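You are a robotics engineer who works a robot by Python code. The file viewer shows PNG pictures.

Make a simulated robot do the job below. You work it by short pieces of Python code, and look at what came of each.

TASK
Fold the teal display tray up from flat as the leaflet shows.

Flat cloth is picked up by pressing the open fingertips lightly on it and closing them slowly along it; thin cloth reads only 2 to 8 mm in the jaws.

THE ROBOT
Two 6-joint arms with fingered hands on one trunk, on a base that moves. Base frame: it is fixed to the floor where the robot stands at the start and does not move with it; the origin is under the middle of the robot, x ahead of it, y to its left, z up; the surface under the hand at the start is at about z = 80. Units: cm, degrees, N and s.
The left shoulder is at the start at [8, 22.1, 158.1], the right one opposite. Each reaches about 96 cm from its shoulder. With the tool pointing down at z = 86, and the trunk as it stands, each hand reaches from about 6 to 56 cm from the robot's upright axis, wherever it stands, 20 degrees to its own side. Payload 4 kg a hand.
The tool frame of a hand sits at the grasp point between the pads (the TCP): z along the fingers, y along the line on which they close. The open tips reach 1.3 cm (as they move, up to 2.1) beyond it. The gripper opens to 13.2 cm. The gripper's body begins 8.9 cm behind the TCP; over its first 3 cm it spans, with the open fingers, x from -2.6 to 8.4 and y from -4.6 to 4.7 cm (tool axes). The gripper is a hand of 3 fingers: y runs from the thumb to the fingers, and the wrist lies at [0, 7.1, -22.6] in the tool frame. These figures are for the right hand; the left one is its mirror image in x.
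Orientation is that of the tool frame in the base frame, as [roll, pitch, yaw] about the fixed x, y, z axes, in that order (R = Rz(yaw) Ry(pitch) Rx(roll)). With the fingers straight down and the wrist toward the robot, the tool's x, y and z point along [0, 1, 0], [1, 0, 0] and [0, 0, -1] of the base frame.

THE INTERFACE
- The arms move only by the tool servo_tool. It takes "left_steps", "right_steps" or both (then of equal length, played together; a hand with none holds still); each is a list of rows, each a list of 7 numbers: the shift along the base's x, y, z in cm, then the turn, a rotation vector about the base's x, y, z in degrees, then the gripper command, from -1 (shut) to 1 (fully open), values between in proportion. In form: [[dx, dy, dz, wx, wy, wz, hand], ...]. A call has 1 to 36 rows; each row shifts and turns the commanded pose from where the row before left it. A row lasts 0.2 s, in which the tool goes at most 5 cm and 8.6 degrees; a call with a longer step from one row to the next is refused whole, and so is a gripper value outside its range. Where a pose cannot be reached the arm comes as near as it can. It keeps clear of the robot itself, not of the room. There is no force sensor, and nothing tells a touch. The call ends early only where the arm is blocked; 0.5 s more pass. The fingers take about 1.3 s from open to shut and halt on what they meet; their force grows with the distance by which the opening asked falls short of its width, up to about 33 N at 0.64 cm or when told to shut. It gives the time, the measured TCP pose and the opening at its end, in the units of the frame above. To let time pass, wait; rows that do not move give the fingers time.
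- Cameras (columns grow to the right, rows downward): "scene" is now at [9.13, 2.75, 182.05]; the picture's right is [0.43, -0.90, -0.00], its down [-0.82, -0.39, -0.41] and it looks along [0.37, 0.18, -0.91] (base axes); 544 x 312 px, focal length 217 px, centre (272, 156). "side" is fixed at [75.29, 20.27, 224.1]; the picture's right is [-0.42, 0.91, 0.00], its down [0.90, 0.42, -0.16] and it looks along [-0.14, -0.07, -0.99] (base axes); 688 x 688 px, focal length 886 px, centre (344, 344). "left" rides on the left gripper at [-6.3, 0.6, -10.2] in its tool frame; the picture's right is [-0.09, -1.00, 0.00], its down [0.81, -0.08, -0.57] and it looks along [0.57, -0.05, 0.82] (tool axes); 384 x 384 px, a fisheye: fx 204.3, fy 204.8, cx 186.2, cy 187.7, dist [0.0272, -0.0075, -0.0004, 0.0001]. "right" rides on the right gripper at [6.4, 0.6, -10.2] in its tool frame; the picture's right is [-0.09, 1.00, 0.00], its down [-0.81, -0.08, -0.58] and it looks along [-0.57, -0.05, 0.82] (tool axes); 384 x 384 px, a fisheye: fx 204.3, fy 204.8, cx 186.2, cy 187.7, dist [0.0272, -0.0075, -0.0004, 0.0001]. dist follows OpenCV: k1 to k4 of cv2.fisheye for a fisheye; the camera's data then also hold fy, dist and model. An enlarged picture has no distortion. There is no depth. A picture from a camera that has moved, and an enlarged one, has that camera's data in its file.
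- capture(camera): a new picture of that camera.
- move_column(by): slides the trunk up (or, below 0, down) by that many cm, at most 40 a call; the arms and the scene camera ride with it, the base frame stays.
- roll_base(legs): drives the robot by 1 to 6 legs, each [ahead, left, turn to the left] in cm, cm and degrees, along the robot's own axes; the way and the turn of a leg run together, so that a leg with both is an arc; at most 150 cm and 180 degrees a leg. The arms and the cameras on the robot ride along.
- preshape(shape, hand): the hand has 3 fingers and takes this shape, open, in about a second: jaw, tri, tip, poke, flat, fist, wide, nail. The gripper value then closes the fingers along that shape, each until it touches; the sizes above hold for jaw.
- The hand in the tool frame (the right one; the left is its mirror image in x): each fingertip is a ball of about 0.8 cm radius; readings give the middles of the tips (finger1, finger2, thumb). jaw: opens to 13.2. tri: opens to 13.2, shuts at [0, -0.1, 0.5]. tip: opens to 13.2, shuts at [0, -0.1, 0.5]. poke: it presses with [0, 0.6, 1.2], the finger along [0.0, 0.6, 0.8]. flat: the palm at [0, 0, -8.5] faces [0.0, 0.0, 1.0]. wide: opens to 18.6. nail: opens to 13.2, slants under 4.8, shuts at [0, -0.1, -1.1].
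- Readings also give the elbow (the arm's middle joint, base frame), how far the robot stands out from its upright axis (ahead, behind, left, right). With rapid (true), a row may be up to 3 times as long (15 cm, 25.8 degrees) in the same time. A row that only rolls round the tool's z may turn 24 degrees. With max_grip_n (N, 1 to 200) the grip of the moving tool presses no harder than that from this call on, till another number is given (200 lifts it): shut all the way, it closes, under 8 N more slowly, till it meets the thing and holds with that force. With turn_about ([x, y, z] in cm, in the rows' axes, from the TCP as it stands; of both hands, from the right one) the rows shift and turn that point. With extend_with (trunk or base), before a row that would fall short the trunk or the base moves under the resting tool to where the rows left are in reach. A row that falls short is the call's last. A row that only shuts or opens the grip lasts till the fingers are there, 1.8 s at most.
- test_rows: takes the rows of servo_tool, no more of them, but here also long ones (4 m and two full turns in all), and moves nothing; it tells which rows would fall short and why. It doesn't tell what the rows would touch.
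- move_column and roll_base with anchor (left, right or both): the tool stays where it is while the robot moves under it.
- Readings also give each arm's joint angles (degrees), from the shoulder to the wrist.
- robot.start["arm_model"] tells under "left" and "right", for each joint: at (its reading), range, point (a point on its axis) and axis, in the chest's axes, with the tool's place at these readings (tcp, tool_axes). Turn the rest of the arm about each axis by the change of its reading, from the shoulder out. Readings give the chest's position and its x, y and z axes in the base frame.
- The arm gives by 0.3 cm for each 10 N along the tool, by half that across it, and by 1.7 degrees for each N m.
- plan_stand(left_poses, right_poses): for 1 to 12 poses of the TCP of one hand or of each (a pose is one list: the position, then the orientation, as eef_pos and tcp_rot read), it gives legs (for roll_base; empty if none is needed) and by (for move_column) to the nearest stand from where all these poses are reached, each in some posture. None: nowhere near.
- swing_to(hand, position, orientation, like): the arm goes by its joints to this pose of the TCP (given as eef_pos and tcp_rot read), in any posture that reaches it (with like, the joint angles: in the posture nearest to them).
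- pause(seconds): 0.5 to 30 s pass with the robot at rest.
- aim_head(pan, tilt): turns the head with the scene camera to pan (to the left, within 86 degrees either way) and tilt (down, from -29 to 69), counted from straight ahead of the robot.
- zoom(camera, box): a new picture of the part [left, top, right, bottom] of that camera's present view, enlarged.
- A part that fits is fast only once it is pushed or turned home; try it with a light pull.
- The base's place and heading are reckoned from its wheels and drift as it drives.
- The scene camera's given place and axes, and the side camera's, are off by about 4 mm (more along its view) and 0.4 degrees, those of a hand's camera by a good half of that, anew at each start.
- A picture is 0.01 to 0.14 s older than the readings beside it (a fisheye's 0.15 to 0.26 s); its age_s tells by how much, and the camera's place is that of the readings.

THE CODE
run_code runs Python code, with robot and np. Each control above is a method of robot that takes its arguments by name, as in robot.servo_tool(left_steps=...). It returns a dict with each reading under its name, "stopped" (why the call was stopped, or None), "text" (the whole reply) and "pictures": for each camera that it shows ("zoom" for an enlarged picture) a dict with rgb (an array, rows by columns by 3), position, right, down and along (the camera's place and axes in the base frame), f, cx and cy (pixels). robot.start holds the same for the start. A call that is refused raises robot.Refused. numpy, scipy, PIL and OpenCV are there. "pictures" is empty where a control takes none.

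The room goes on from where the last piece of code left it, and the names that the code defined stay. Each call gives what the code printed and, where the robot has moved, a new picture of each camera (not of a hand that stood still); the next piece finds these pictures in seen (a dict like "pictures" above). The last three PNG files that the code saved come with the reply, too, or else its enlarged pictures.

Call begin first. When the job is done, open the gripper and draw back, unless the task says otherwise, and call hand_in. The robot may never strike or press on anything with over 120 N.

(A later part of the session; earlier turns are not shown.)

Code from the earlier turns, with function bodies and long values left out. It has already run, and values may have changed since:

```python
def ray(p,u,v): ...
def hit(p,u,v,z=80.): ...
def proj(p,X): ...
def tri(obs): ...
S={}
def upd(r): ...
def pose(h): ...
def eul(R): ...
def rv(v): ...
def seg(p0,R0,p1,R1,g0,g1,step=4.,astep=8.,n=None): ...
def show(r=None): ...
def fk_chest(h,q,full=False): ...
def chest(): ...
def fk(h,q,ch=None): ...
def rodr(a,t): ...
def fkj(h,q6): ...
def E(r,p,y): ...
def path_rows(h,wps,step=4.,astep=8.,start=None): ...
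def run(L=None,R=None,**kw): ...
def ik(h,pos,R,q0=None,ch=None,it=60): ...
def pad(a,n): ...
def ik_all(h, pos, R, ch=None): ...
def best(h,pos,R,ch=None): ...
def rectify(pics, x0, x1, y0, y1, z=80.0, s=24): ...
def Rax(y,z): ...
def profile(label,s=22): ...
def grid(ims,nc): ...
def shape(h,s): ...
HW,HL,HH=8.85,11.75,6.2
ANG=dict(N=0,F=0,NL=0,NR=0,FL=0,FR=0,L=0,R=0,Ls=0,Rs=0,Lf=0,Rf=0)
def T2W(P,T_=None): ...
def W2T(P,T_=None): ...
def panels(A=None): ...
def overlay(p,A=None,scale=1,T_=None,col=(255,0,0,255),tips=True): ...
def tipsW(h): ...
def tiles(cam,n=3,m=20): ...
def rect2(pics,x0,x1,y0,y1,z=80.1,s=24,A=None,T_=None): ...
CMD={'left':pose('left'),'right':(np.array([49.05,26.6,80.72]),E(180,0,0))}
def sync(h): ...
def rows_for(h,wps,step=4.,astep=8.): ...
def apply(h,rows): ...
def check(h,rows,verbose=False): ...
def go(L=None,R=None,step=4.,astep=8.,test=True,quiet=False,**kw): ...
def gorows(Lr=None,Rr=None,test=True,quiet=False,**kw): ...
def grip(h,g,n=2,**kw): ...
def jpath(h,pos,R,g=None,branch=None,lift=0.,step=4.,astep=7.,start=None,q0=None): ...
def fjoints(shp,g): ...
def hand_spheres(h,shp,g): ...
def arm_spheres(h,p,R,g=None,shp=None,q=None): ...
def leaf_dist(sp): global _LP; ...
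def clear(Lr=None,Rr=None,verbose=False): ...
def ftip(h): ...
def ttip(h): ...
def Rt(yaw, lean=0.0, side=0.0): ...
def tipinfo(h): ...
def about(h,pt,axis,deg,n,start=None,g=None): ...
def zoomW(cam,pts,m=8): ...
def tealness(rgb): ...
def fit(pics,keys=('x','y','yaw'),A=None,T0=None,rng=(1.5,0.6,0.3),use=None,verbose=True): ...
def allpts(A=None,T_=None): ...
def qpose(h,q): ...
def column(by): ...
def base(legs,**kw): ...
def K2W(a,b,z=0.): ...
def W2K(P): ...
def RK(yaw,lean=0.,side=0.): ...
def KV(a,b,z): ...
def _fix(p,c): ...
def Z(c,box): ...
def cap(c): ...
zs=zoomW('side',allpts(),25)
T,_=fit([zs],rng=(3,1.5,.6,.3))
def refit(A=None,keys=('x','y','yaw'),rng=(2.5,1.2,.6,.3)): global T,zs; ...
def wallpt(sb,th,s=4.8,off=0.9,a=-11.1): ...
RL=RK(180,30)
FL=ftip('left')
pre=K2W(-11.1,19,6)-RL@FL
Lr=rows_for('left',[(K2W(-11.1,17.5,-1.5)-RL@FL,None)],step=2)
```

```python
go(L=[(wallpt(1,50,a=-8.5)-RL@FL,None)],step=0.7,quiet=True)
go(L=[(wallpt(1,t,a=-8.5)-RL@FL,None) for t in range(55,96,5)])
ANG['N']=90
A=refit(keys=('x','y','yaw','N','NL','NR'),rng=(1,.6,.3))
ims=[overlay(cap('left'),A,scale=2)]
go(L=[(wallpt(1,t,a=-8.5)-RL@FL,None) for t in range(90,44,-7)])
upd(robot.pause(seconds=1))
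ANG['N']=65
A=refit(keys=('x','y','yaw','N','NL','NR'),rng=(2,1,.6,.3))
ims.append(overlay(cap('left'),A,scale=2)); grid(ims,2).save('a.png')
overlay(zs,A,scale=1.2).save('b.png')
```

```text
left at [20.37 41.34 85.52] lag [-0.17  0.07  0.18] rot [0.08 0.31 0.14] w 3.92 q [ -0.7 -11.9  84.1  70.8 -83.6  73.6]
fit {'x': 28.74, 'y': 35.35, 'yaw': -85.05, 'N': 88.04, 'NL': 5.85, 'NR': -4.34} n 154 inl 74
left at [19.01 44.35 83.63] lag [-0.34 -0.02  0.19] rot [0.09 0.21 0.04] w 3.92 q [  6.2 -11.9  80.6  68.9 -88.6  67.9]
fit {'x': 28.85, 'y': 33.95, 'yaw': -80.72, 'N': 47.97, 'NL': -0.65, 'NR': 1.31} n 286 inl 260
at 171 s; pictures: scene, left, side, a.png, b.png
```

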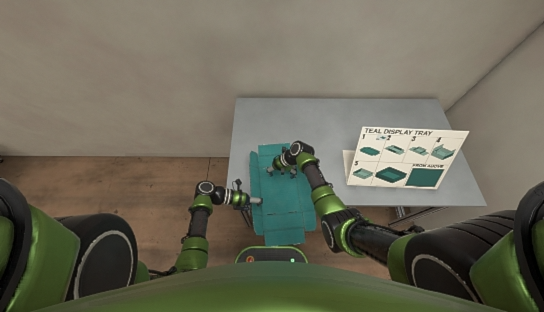

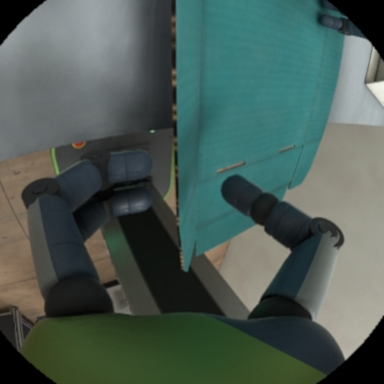

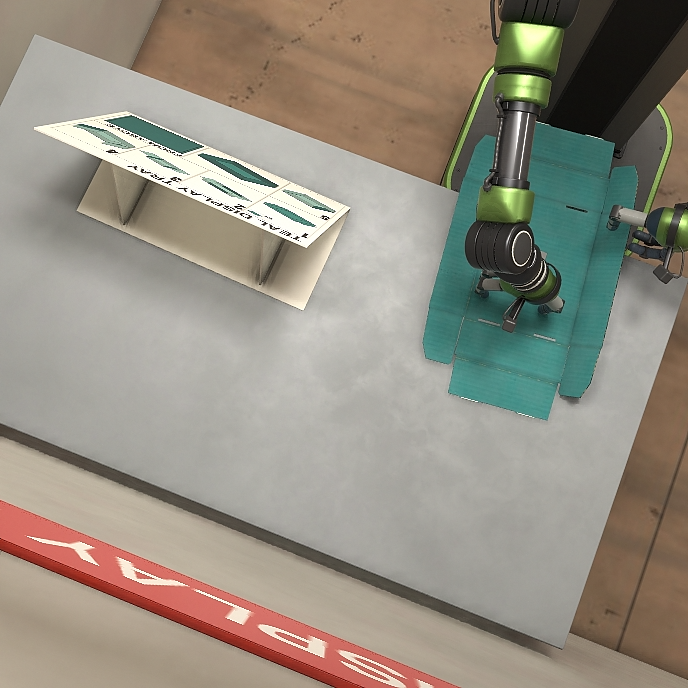

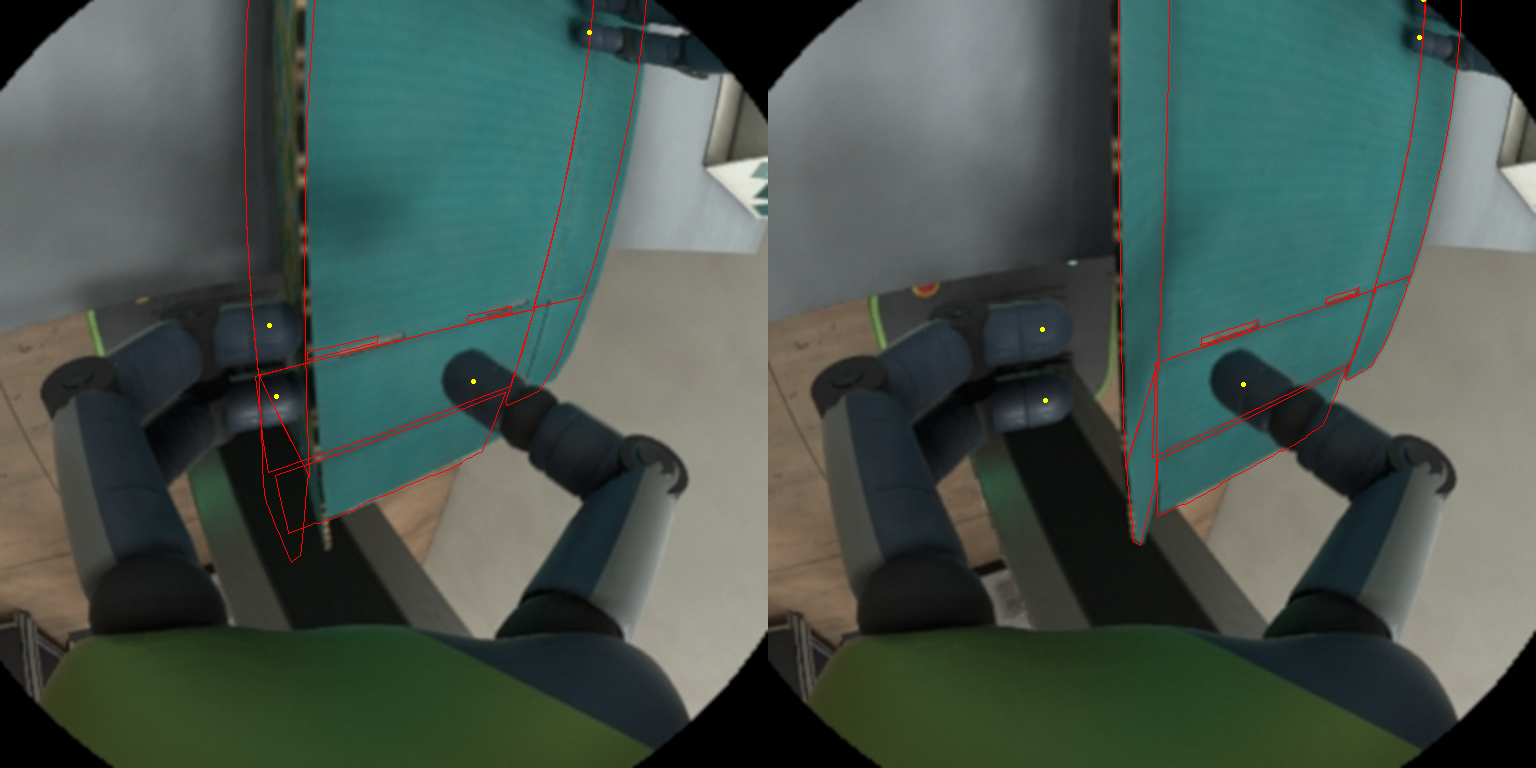

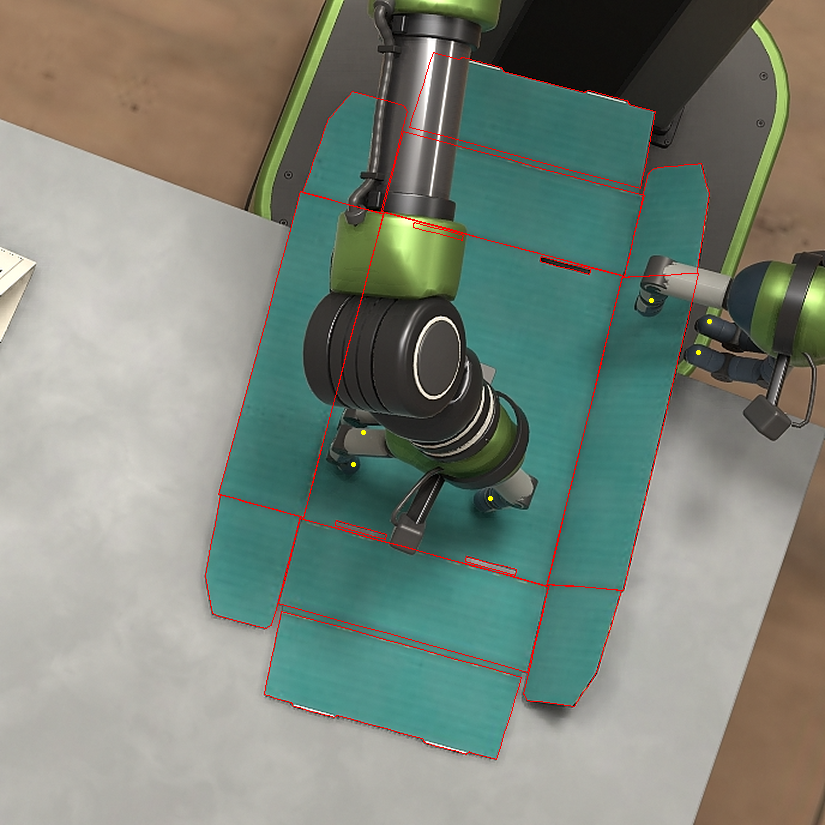

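```python
ANG.update(A); ANG['NL']=ANG['NR']=0
go(R=[(CMD['right'][0]+[0,0,2],None,None,2)],L=[(CMD['left'][0]+KV(0,5,3),None)],quiet=True)
shape('left','flat'); FL=ftip('left'); print(S['left_fingertips'])
go(R=[(K2W(0,-2.3,3),RK(0),0.3,4)],quiet=True)
go(R=[(K2W(0,-2.3,0.85),None,None,3)])
RL=RK(180,42)
Lr=rows_for('left',[(wallpt(1,48,s=5,off=2.2,a=0)+[0,0,1.0]-RL@FL,RL)],step=2); clear(Lr); gorows(Lr)
A=refit(keys=('x','y','yaw','N'))
Lr=rows_for('left',[(wallpt(1,t,s=5,a=0)-RL@FL,None) for t in range(50,106,5)]); clear(Lr)
overlay(cap('left'),A,scale=2).save('a.png')
```

```text
[[-1.22, 2.25, 1.62], [1.13, 2.31, 1.62], [0.03, 2.2, 0.24]]
right at [29.05 31.68 81.51] lag [-0.17  0.    0.56] rot [-0.38 -0.16  0.02] w 8.45 q [-14.5   1.7  74.9  40.9 -73.9  88.3]
{'left leaflet': (44.1, 'f1tip', 4), 'left table': (3.5, 'f1tip', 4), 'left joint': (16.4, '', 0), 'arms': (8.0, 'f2tip/th1', 4)}
left at [26.62 47.14 86.1 ] lag [-0.1   0.14  0.03] rot [0.1  0.02 0.12] w 0.0 q [ 14.   -1.   67.1  79.2 -94.5  65.2]
fit {'x': 28.81, 'y': 33.9, 'yaw': -80.76, 'N': 47.77} n 300 inl 250
{'left leaflet': (38.8, 'f2tip', 11), 'left table': (3.5, 'f1tip', 0), 'left joint': (22.5, '', 0), 'arms': (2.5, 'f2tip/th1', 11)}
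at 177 s; pictures: scene, right, left, side, a.png
```

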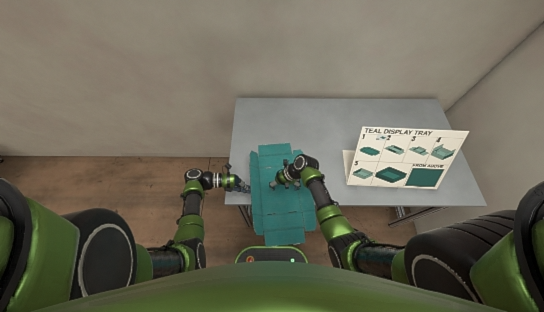

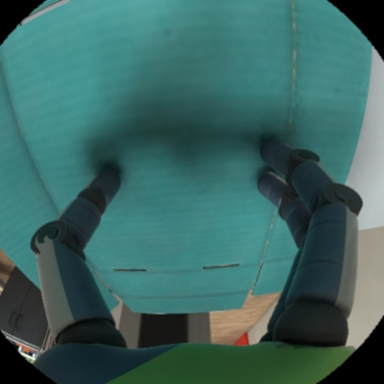

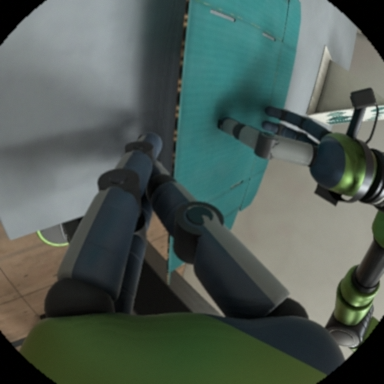

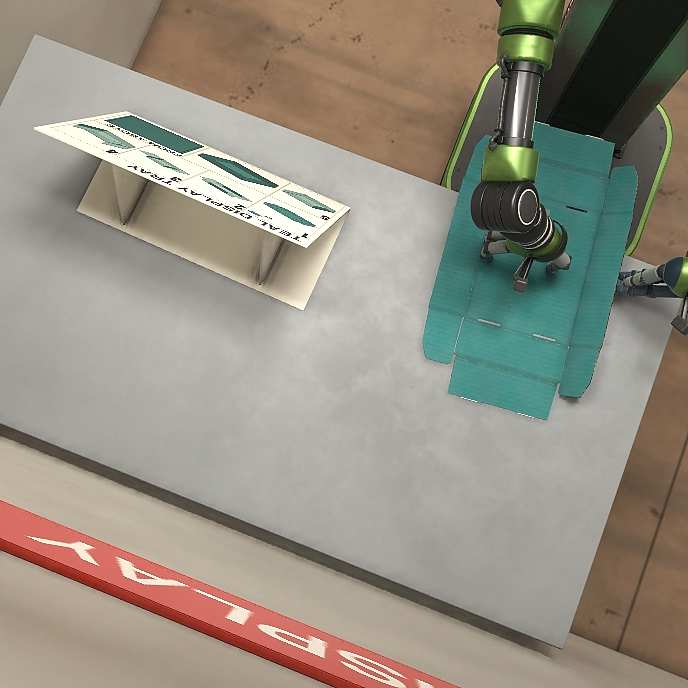

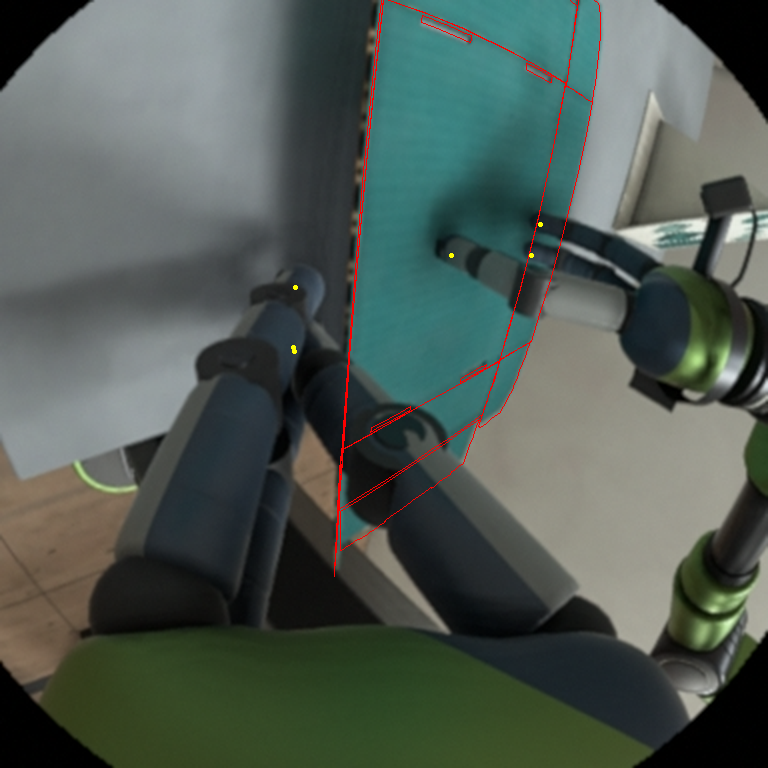

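```python
go(L=[(wallpt(1,t,s=5,a=0)-RL@FL,None) for t in range(50,106,5)])
A=refit({'N':100},keys=('x','y','yaw','N'),rng=(1.5,1,.6,.3))
ims=[overlay(cap('left'),A,scale=2)]; o1=overlay(zs,A)
print(W2K(tipsW('left')))
go(L=[(wallpt(1,t,s=5,a=0)-RL@FL,None) for t in range(100,59,-8)])
upd(robot.pause(seconds=1))
A=refit({'N':80},keys=('x','y','yaw','N'),rng=(2,1,.6,.3))
ims.append(overlay(cap('left'),A,scale=2)); grid(ims,2).save('a.png')
grid([o1,overlay(zs,A)],2).save('b.png')
```

```text
left at [27.42 41.72 88.06] lag [-0.14  0.1   0.17] rot [0.08 0.11 0.02] w 0.0 q [  4.4  -3.2  73.2  82.7 -86.2  70.3]
fit {'x': 28.85, 'y': 33.87, 'yaw': -80.77, 'N': 101.72} n 496 inl 419
[[ 1.09  8.75  5.11]
 [-1.39  8.71  4.98]
 [-0.2   9.63  6.38]]
left at [26.86 45.3  87.04] lag [-0.14  0.06  0.33] rot [-0.11  0.08  0.12] w 0.0 q [ 10.8  -2.   69.7  80.6 -91.9  67.2]
fit {'x': 28.85, 'y': 33.9, 'yaw': -80.81, 'N': -38.08} n 267 inl 218
at 183 s; pictures: scene, left, side, a.png, b.png
```

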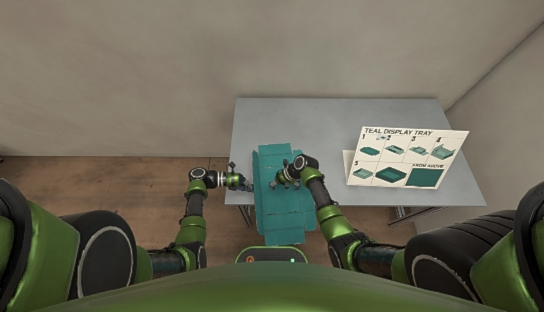

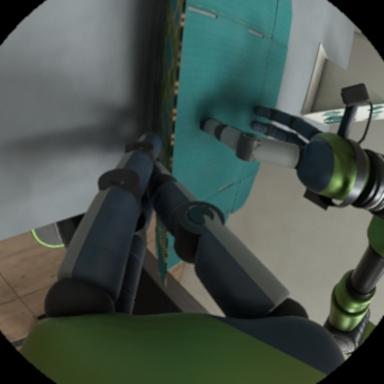

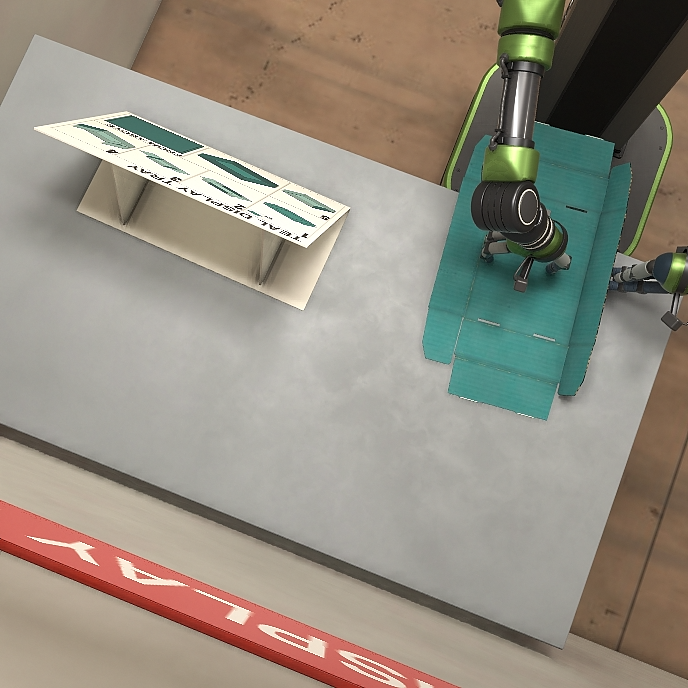

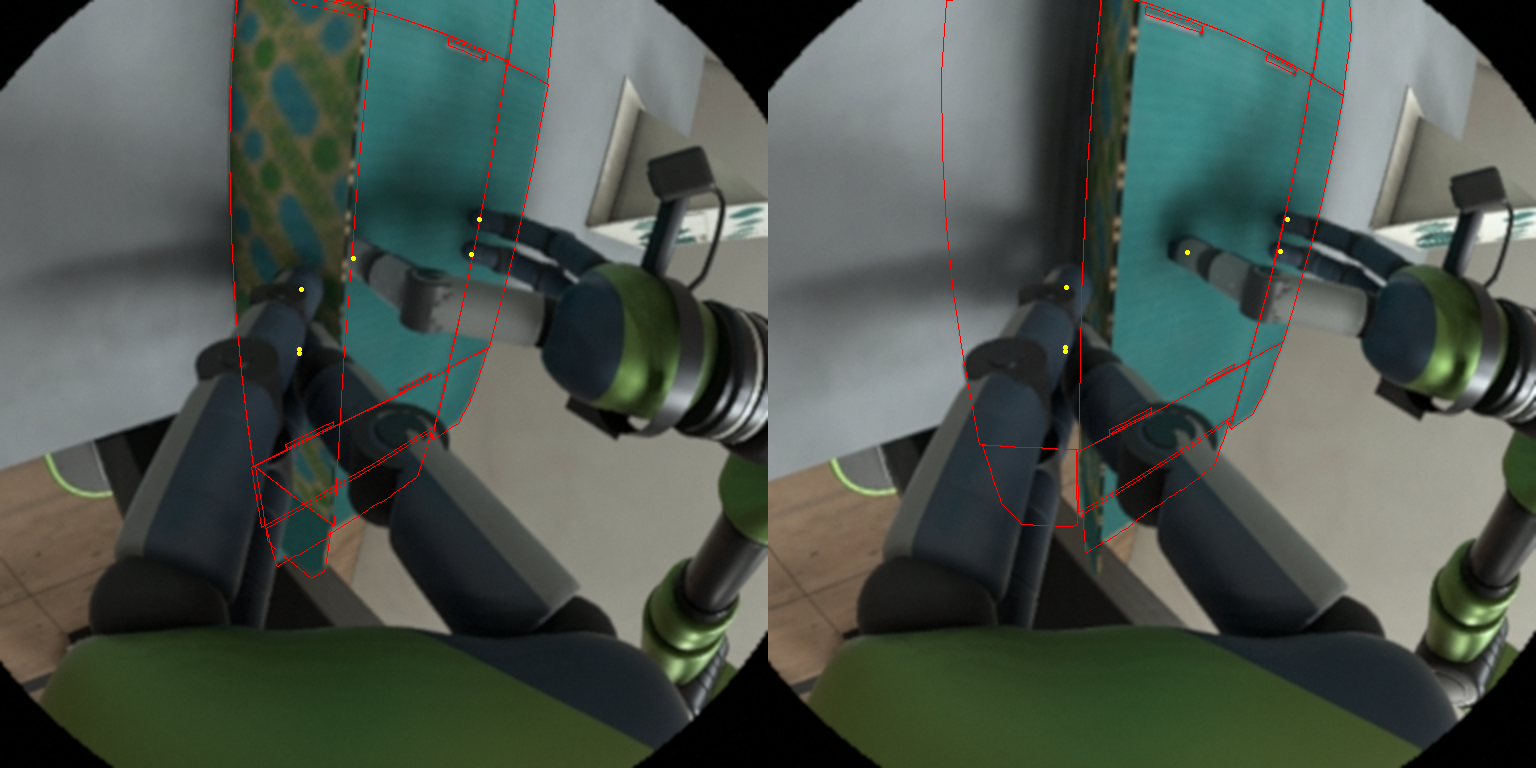

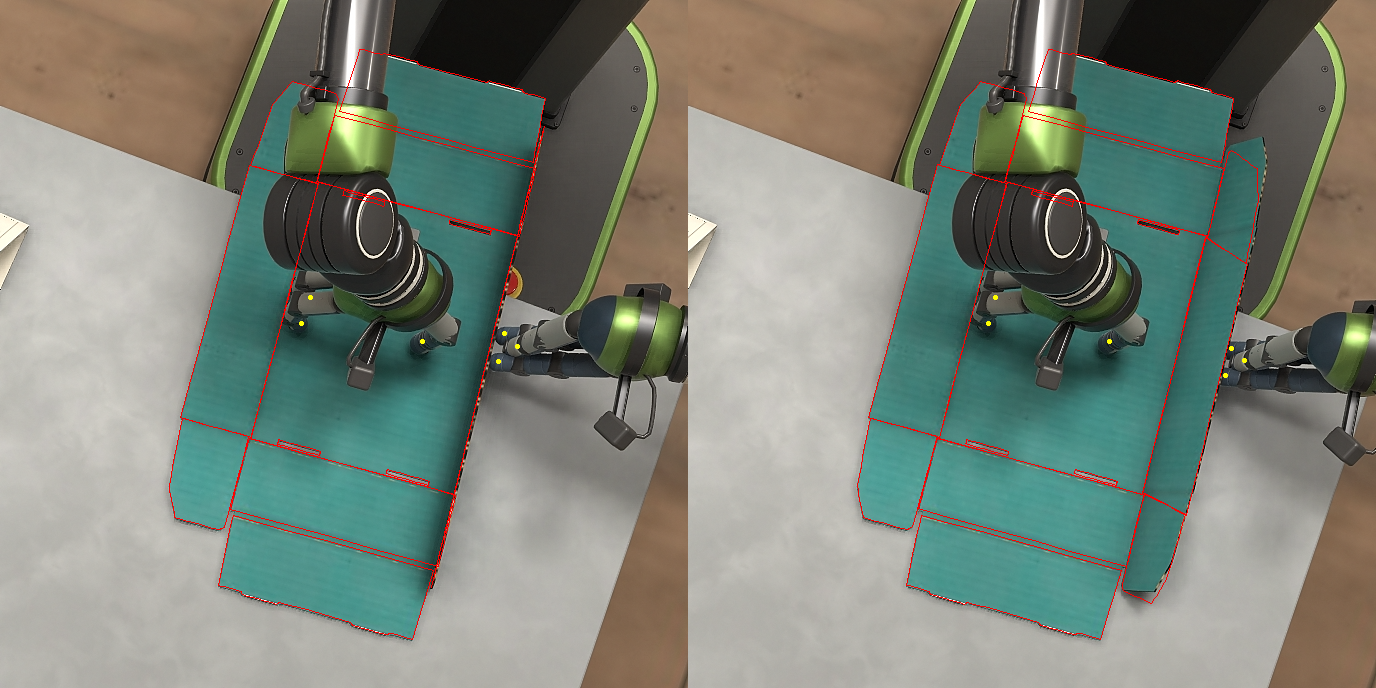

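```python
go(L=[(wallpt(1,50,s=5.5,a=0)-RL@FL,None)])
A=refit({'N':66},keys=('x','y','yaw','N'),rng=(1,.6,.3))
upd(robot.pause(seconds=8))
A=refit({'N':66},keys=('x','y','yaw','N'),rng=(1,.6,.3))
grid([overlay(cap('left'),A,scale=688/384),overlay(zs,A)],2).save('a.png')
```

```text
left at [26.63 46.34 86.63] lag [-0.23  0.14  0.17] rot [0.08 0.11 0.12] w 0.0 q [ 12.4  -1.8  69.   79.9 -93.2  66.5]
fit {'x': 28.84, 'y': 33.89, 'yaw': -80.75, 'N': 64.33} n 301 inl 256
fit {'x': 28.84, 'y': 33.88, 'yaw': -80.73, 'N': 64.32} n 300 inl 249
at 191 s; pictures: scene, left, side, a.png
```

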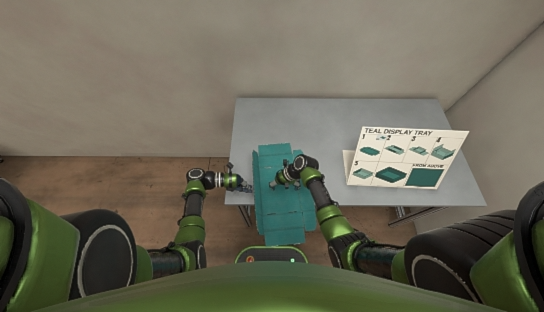

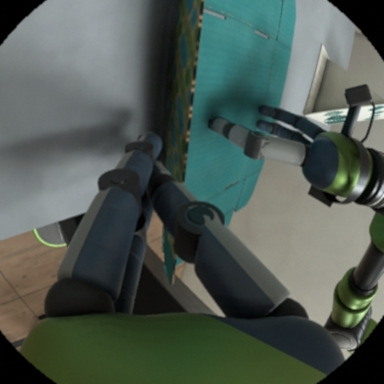

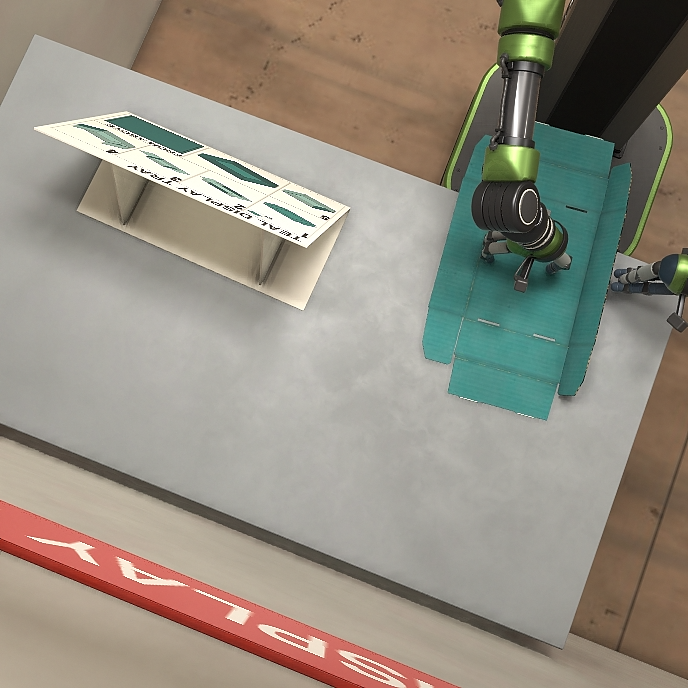

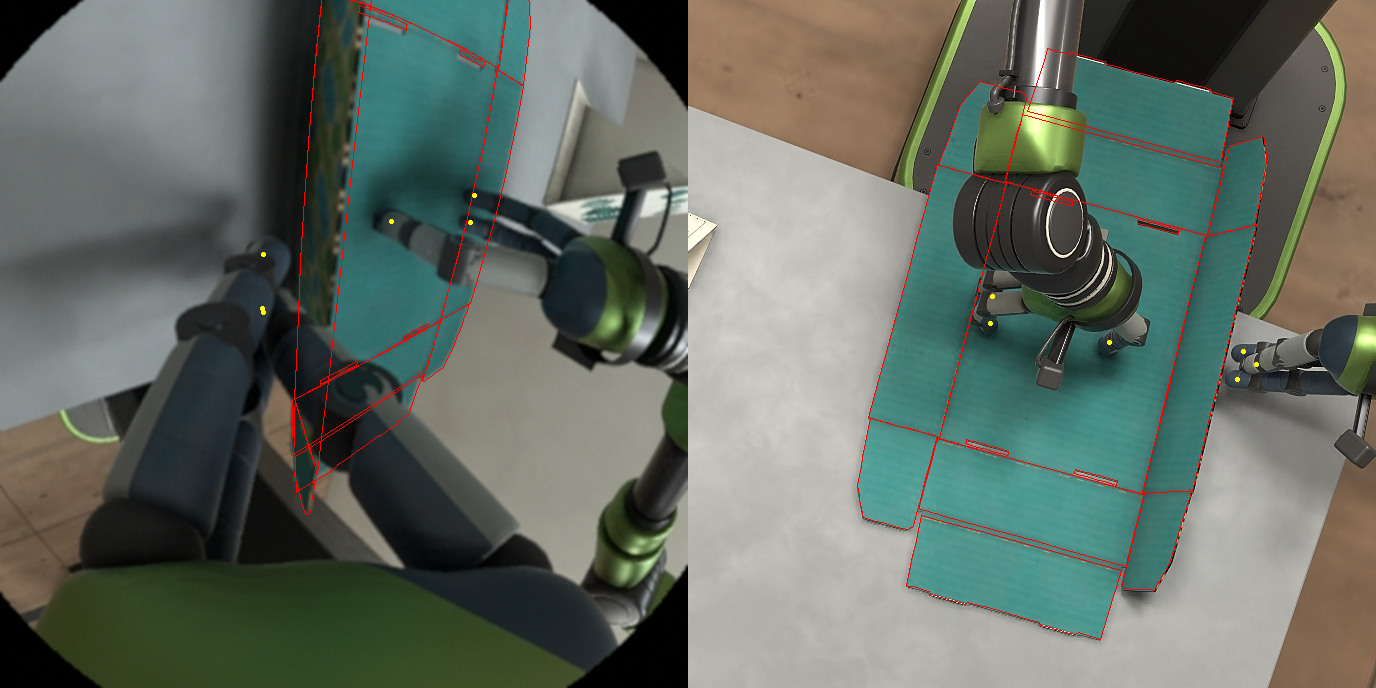

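```python
ANG['N']=64.3
go(R=[(CMD['right'][0]+[0,0,1.5],None,None,2)],quiet=True)
go(R=[(K2W(0,-3.6,2.6),RK(0),0.05,4)],quiet=True)
go(R=[(K2W(0,-3.6,0.85),None,None,3)])
Lr=rows_for('left',[(wallpt(1,t,s=5,a=0)-RL@FL,None) for t in range(62,129,6)]); clear(Lr)
gorows(Lr)
print(W2K(tipsW('left')))
upd(robot.pause(seconds=3))
A=refit({'N':125},keys=('x','y','yaw'),rng=(1,.6,.3)); 
pl=cap('left')
ims=[overlay(pl,{'N':125},scale=688/384),overlay(zs,{'N':125})]
go(L=[(wallpt(1,t,s=5,a=0)-RL@FL,None) for t in range(120,59,-8)])
A=refit({'N':82},keys=('x','y','yaw','N'),rng=(1.2,.6,.3))
ims+=[overlay(cap('left'),A,scale=688/384),overlay(zs,A)]; grid(ims,2).save('a.png')
```

```text
right at [29.12 30.21 81.69] lag [-0.3  -0.12  0.74] rot [-0.08 -0.11 -0.07] w 6.89 q [-12.1   1.1  75.6  41.1 -75.6  86.5]
{'left leaflet': (36.8, 'f2tip', 11), 'left table': (4.2, 'f1tip', 0), 'left joint': (23.5, '', 0), 'arms': (1.9, 'f1tip/th1', 11)}
left at [27.74 39.75 87.68] lag [-0.15  0.07  0.36] rot [0.1  0.02 0.12] w 0.0 q [  0.9  -2.7  71.8  84.  -82.9  69.7]
[[ 1.11  6.75  4.73]
 [-1.37  6.7   4.6 ]
 [-0.18  7.63  6.  ]]
fit {'x': 28.93, 'y': 33.83, 'yaw': -80.82} n 314 inl 244
left at [27.06 44.97 87.28] lag [-0.08  0.05  0.35] rot [-0.   -0.    0.12] w 0.0 q [ 10.2  -2.2  70.4  80.8 -91.4  67.8]
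fit {'x': 28.71, 'y': 34.86, 'yaw': -80.92, 'N': 101.8} n 374 inl 289
at 203 s; pictures: scene, right, left, side, a.png
```

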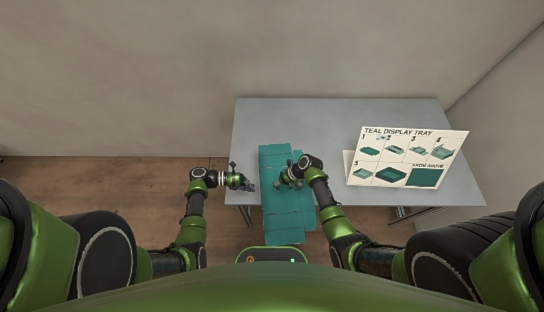

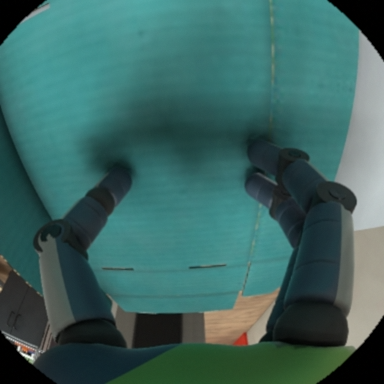

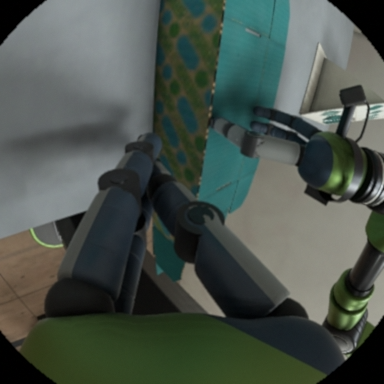

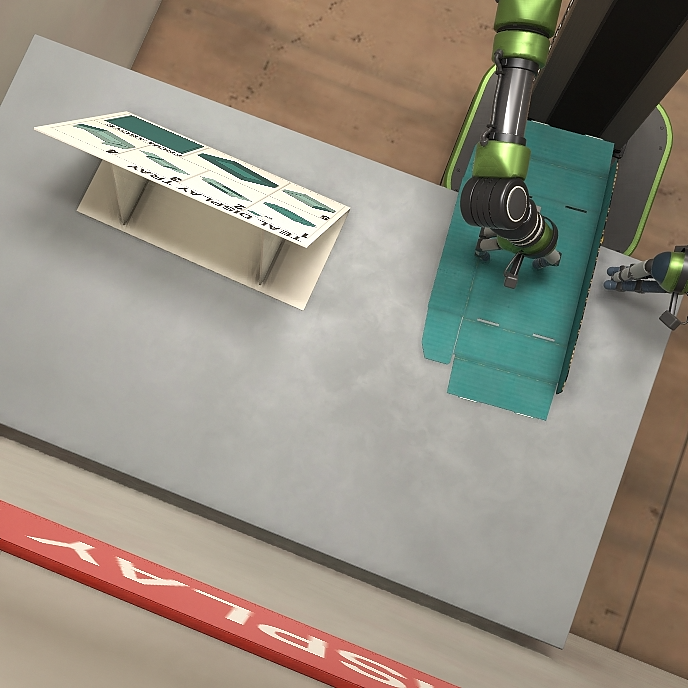

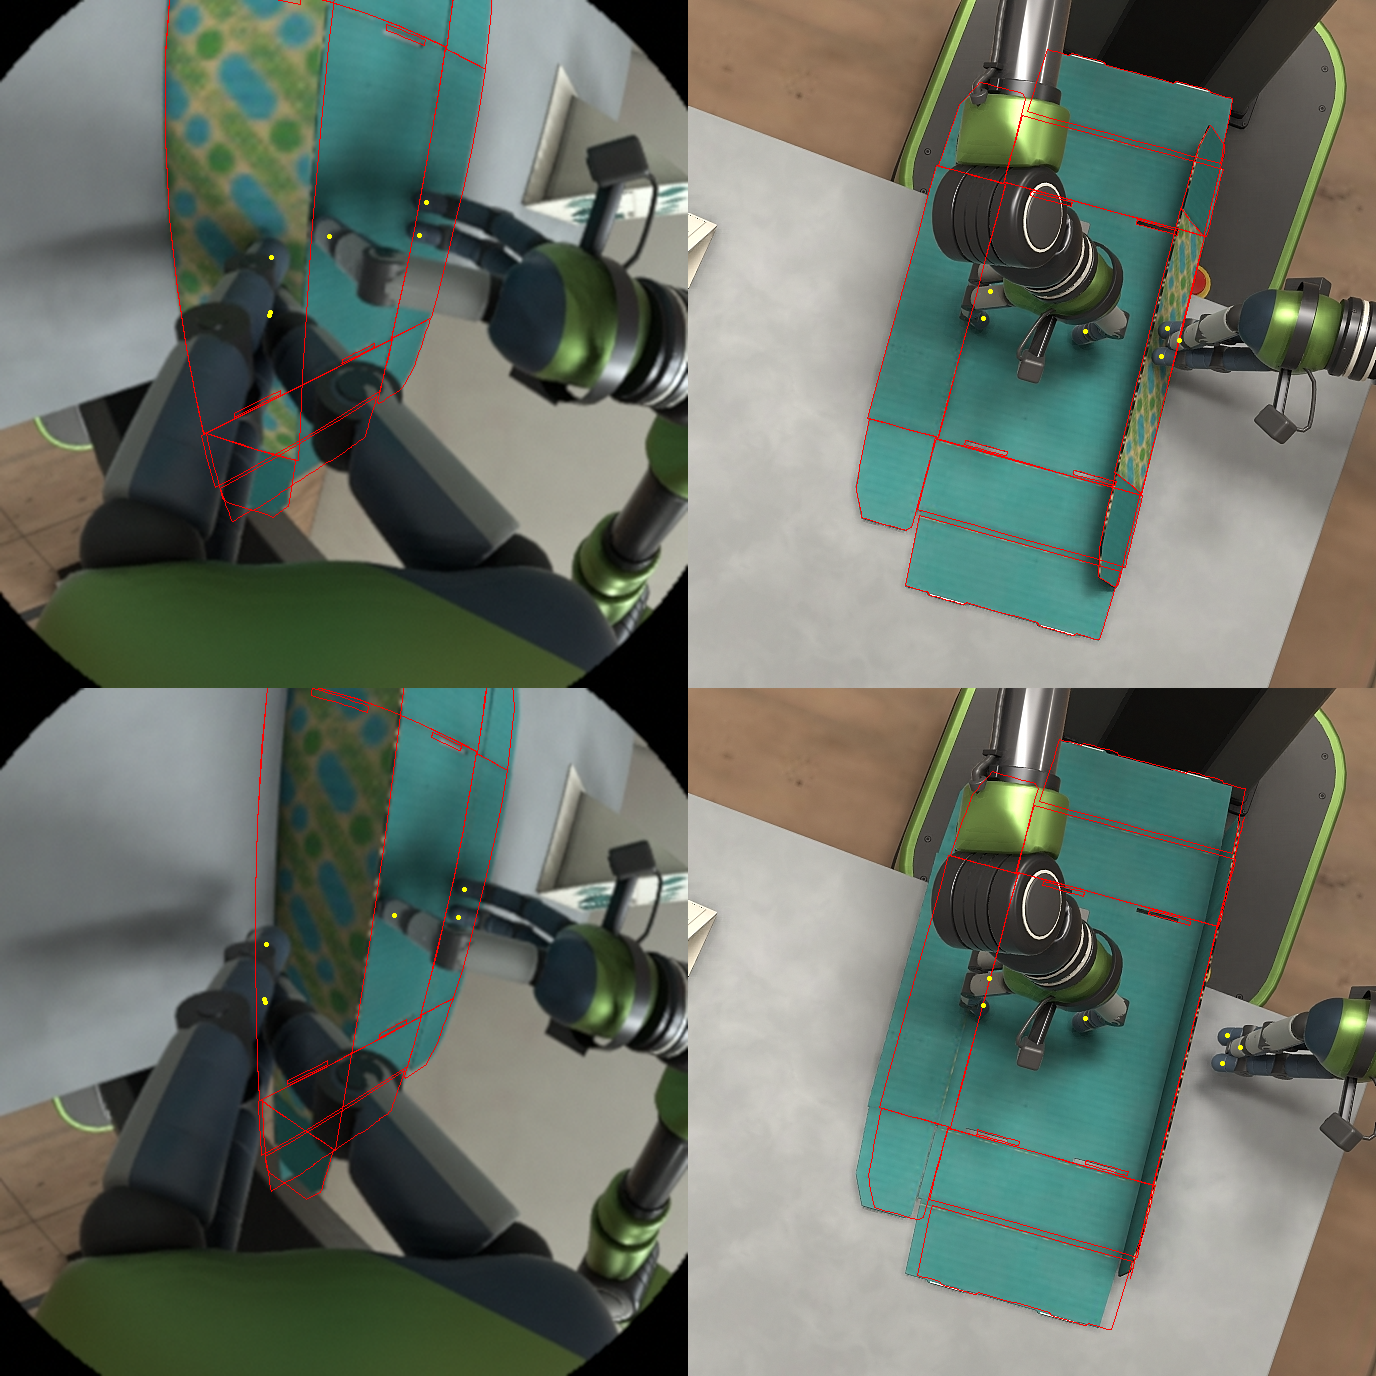

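```python
T['c']=np.array([28.9,33.85]); T['yaw']=-80.8
zs=zoomW('side',allpts({'N':90}),12)
T,_=fit([zs],use=('F','FL','FR','Lf','Rf'),A={'N':90},rng=(.6,.3))
def scan(pics,key,vals,A=None,s=1.0,size=None):
    return grid([overlay(p,{**(A or {}),key:v},scale=s) for p in pics for v in vals],len(vals))
zc=zoomW('side',[K2W(14,8.85,0),K2W(21,8.85,6),K2W(6,8.85,6)],6)
zl=zoomW('left',[K2W(2,8.85,0),K2W(2,8.85,6.2),K2W(8,8.85,6.2),K2W(8,8.85,0)],10)
grid([overlay(zc,{'N':88}),overlay(zl,{'N':88},scale=688/384)],2).save('a.png')
```

```text
fit {'x': 28.98, 'y': 33.84, 'yaw': -80.83} n 155 inl 129
at 203 s; pictures: a.png
```

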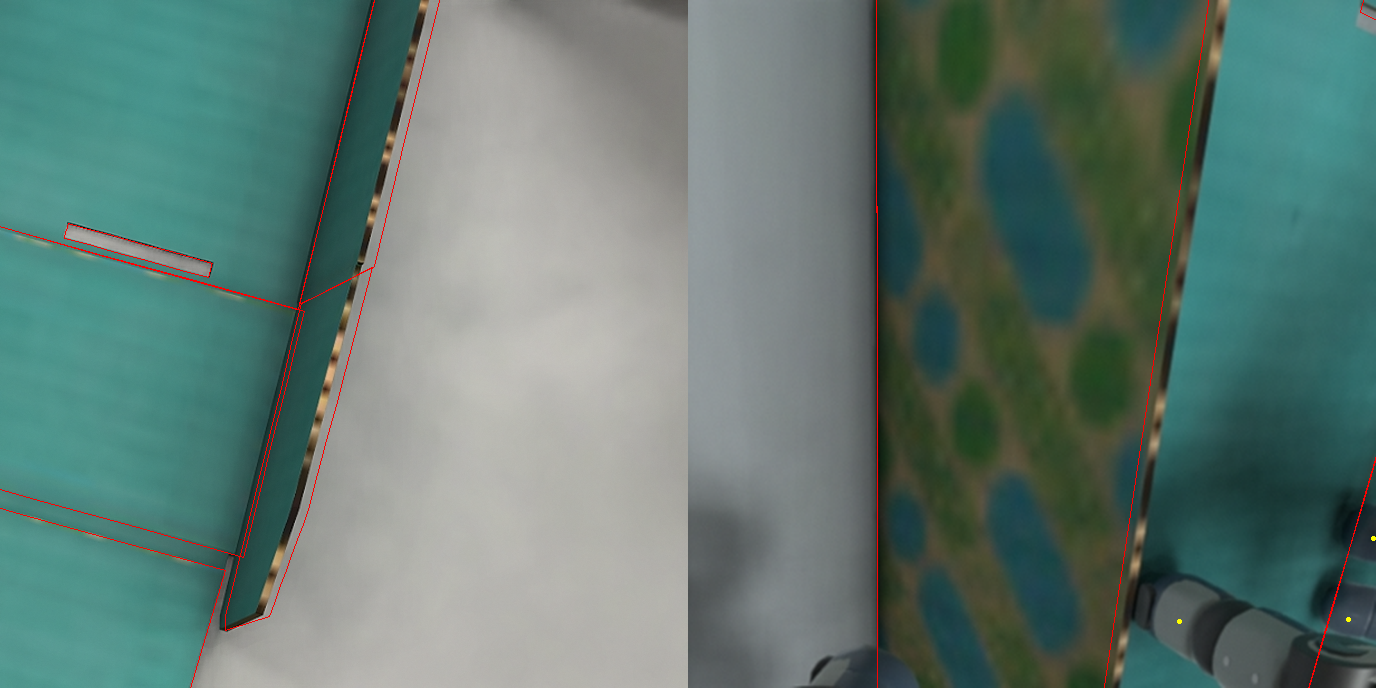

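```python
ANG['N']=90.5
def mv(h,pos,R,g=None,lift=0.,need=1.5,branch=None):
    rows=jpath(h,pos,R,g=g,lift=lift,branch=branch)
    res=clear(rows,None) if h=='left' else clear(None,rows)
    if res['arms'][0]<need or res[h+' leaflet'][0]<2: raise RuntimeError('too close')
    return gorows(rows,None) if h=='left' else gorows(None,rows)
go(L=[(CMD['left'][0]+KV(0,4,9),None)],R=[(CMD['right'][0]+[0,0,3],None),(K2W(0,-10,13),None)])
shape('left','jaw'); shape('right','nail'); grip('right',-0.4); FR=ftip('right'); print(S['right_fingertips'])
RR=RK(-5.6,30)
mv('right',K2W(-12.2,-19,6)-RR@FR,RR,lift=2)
print(ik_all('left',K2W(2,2,12),RK(-90)))
Lr=jpath('left',K2W(2,4,14),RK(-90),lift=6); clear(Lr)
```

```text
left at [26.33 48.92 96.07] lag [-0.17  0.05  0.14] rot [-0.02  0.1   0.02] w 0.0 q [  17.2   -6.4   90.7   80.7 -100.7   82.6]
right at [30.52 23.79 93.07] lag [-0.06 -0.17 -0.03] rot [0.1  0.02 0.03] w 7.05 q [ -2.1  -2.1  98.8  40.4 -97.2  91.7]
[[1.18, 2.76, -1.11], [-1.19, 2.75, -1.07], [-0.06, -2.73, -1.23]]
right jpath 5 rows; q [ -2.44  -1.39  97.71  40.25 -96.84  91.89] -> [  32.34   -8.88   82.93   59.63 -112.69   62.13] box [19.78 16.06 86.53] [30.58 23.96 93.1 ]
{'right leaflet': (12.9, 'cam', 4), 'right table': (4.9, 'f12', 4), 'right joint': (2.3, '', 4), 'arms': (14.6, 'thtip/th1', 0)}
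right at [19.78 15.78 86.5 ] lag [-0.   -0.28 -0.03] rot [ 0.11 -0.19 -0.17] w 3.92 q [  33.3   -9.3   83.6   59.4 -113.5   61.6]
[(array([ -38.3 ,    0.93,   93.47,  -28.9 ,  -66.16, -131.24]), np.float64(40.76045307176318)), (array([-38.3 ,   0.95,  93.48, 151.1 ,  66.19,  48.74]), np.float64(12.896628615448662))]
left jpath 20 rows; q [  16.99   -5.48   89.03   80.62 -100.48   82.  ] -> [-36.07  -1.12  99.1  152.86  68.29  44.82] box [26.5 38.1 94.1] [ 49.1   48.87 112.45]
{'left leaflet': (35.0, 'palm', 19), 'left table': (11.6, 'f1tip', 0), 'left joint': (-54.6, '', 16), 'arms': (15.3, 'f12/th1', 19)}
at 210 s; pictures: scene, right, left, side
```

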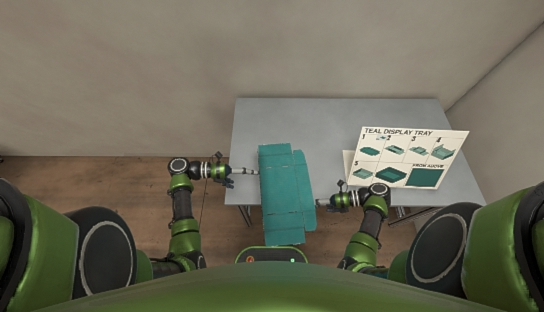

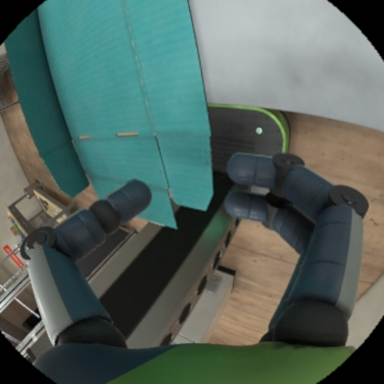

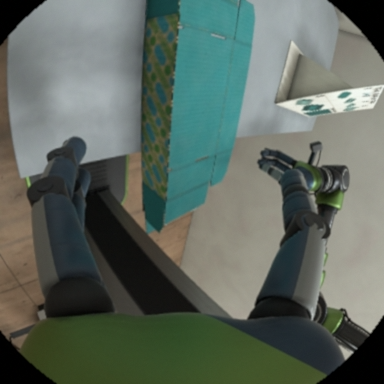

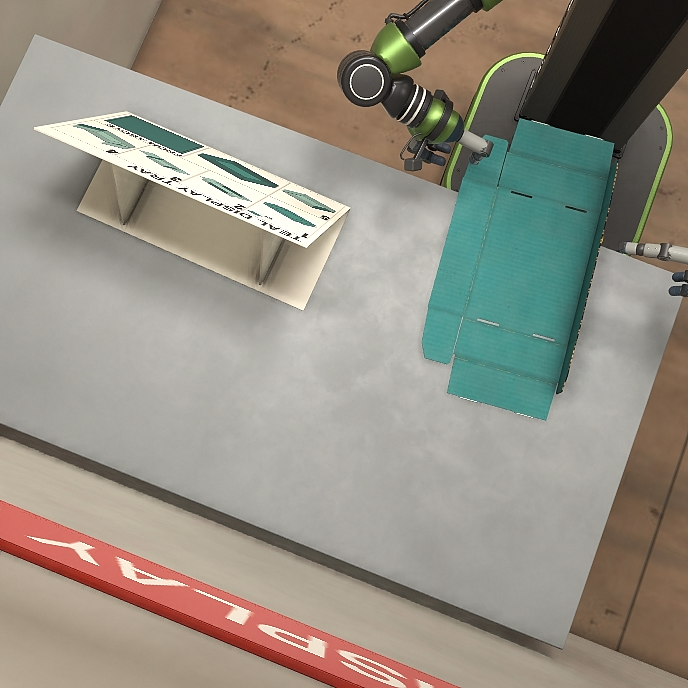

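```python
_jp=jpath
def jpath(h,pos,R,g=None,branch=None,**kw):
    if branch is None: branch=np.sign(S[h+'_joint angles'][5])
    return _jp(h,pos,R,g=g,branch=branch,**kw)
Lr=jpath('left',K2W(2,2,12),RK(-90),lift=3); res=clear(Lr)
if res['left table'][0]>8 and res['left joint'][0]>0 and res['arms'][0]>3:
    gorows(Lr)
    go(L=[(K2W(2,2,2.5),None)],quiet=True)
    go(L=[(K2W(2,2,0.75),None,None,4)])
    go(R=[(K2W(-12.2,-17.5,-1.5)-RR@FR,None)],step=2)
    print(W2K(tipsW('right')))
    overlay(cap('right'),scale=2).save('a.png')
```

```text
left jpath 42 rows; q [  16.99   -5.48   89.03   80.62 -100.48   82.  ] -> [ -38.3     0.93   93.47  -28.9   -66.16 -131.24] box [26.5  32.97 91.85] [37.08 48.87 97.09]
{'left leaflet': (26.4, 'f1tip', 30), 'left table': (8.6, 'thtip', 32), 'left joint': (15.4, '', 0), 'arms': (9.1, 'f1tip/th1', 35)}
left at [30.55 36.17 92.25] lag [-0.09  0.04  0.15] rot [-0.03  0.2   0.03] w 13.1 q [ -38.9    0.5   94.5  -29.1  -66.9 -131. ]
left at [30.57 36.16 81.23] lag [-0.07  0.03  0.38] rot [-0.11  0.08  0.03] w 13.21 q [ -38.7    3.7   72.1  -35.3  -50.5 -119.2]
right at [19.34 17.02 79.17] lag [-0.21 -0.52  0.14] rot [ 0.2   0.01 -0.17] w 3.92 q [  31.4   -4.3   64.4   56.3 -104.6   49.9]
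[[-11.3  -18.07  -1.38]
 [-13.68 -17.84  -1.39]
 [-11.97 -13.14   1.62]]
at 224 s; pictures: scene, right, left, side, a.png
```

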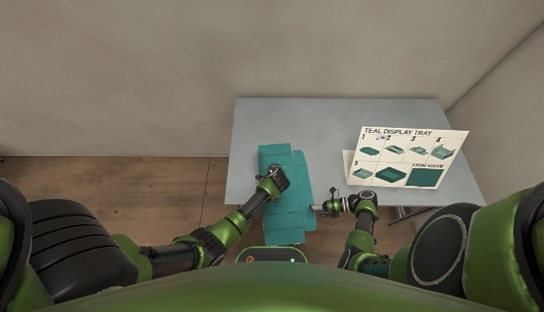

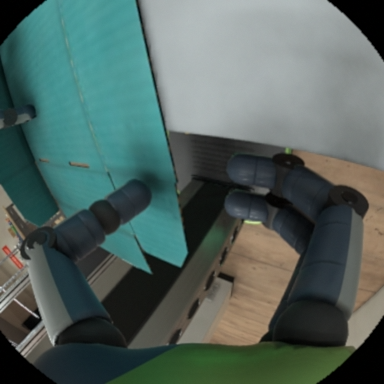

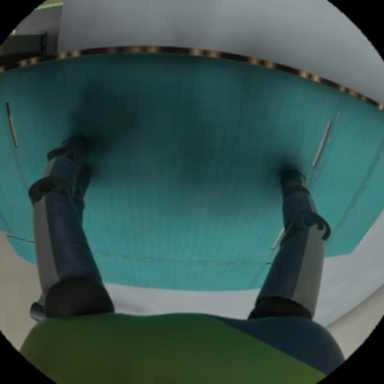

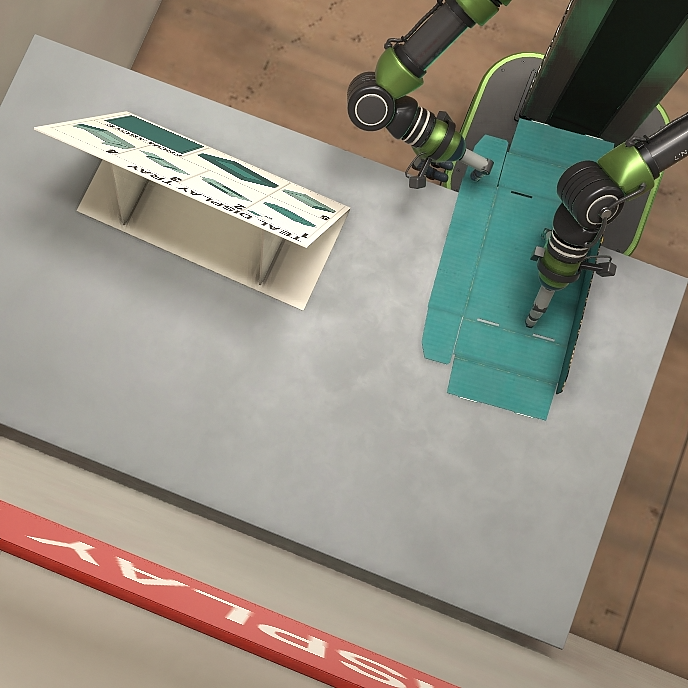

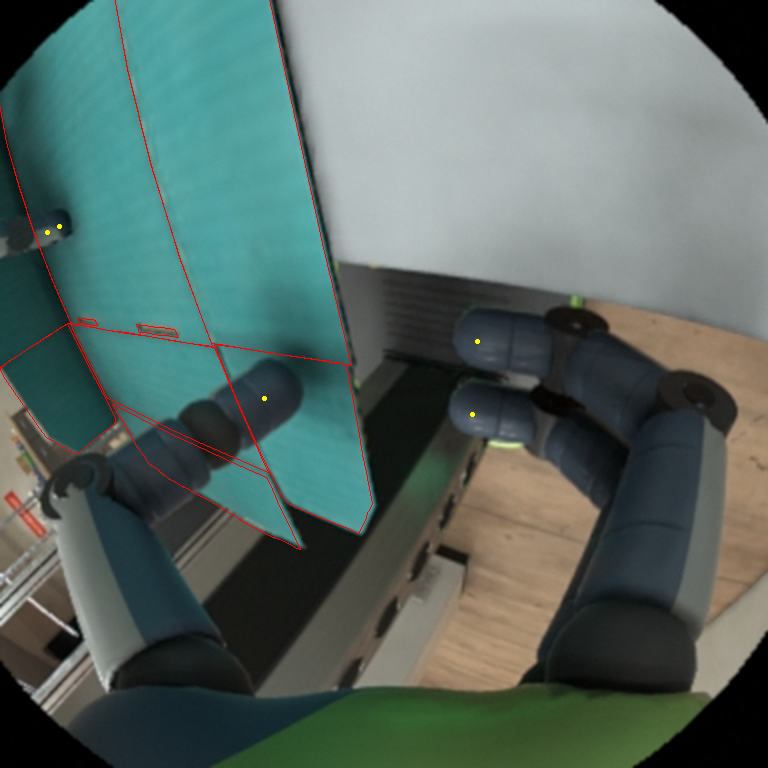

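```python
CMD['right']=(CMD['right'][0]+[-0.1,-0.35,0.1],CMD['right'][1])
go(R=[(K2W(-11.7,-13.65,-1.4)-RR@FR,None)],step=1.5)
go(R=[(wallpt(-1,t,a=-11.7)-RR@FR,None) for t in range(0,46,5)])
RR=RK(0,30)
go(R=[(wallpt(-1,48,a=-3.5)-RR@FR,RR)],step=0.8)
Rr=rows_for('right',[(wallpt(-1,t,a=-3.5)-RR@FR,None) for t in range(55,86,5)]); res=clear(None,Rr)
if res['arms'][0]>1: gorows(None,Rr)
overlay(cap('right'),{'F':82},scale=2).save('a.png')
```

```text
right at [19.3  21.49 79.07] lag [-0.13  0.07 -0.06] rot [ 0.   -0.    0.03] w 3.92 q [ 23.1  -6.8  66.9  61.2 -98.3  53.8]
right at [19.24 22.25 83.23] lag [-0.06  0.07 -0.06] rot [ 0.2   0.01 -0.07] w 3.96 q [  21.7  -11.3   79.1   63.2 -100.9   61.4]
right at [27.09 23.72 83.39] lag [ 0.    0.12 -0.11] rot [0.1  0.02 0.13] w 3.96 q [ 14.4   2.3  65.6  63.9 -99.6  62.1]
{'right leaflet': (7.1, 'wrist', 0), 'right table': (2.3, 'f12', 0), 'right joint': (15.8, '', 0), 'arms': (3.3, 'palm/th1', 6)}
right at [26.75 26.02 85.1 ] lag [ 0.07 -0.12 -0.14] rot [0.1  0.02 0.13] w 3.95 q [ 10.6  -0.6  72.1  65.9 -98.   66.9]
at 233 s; pictures: scene, right, side, a.png
```

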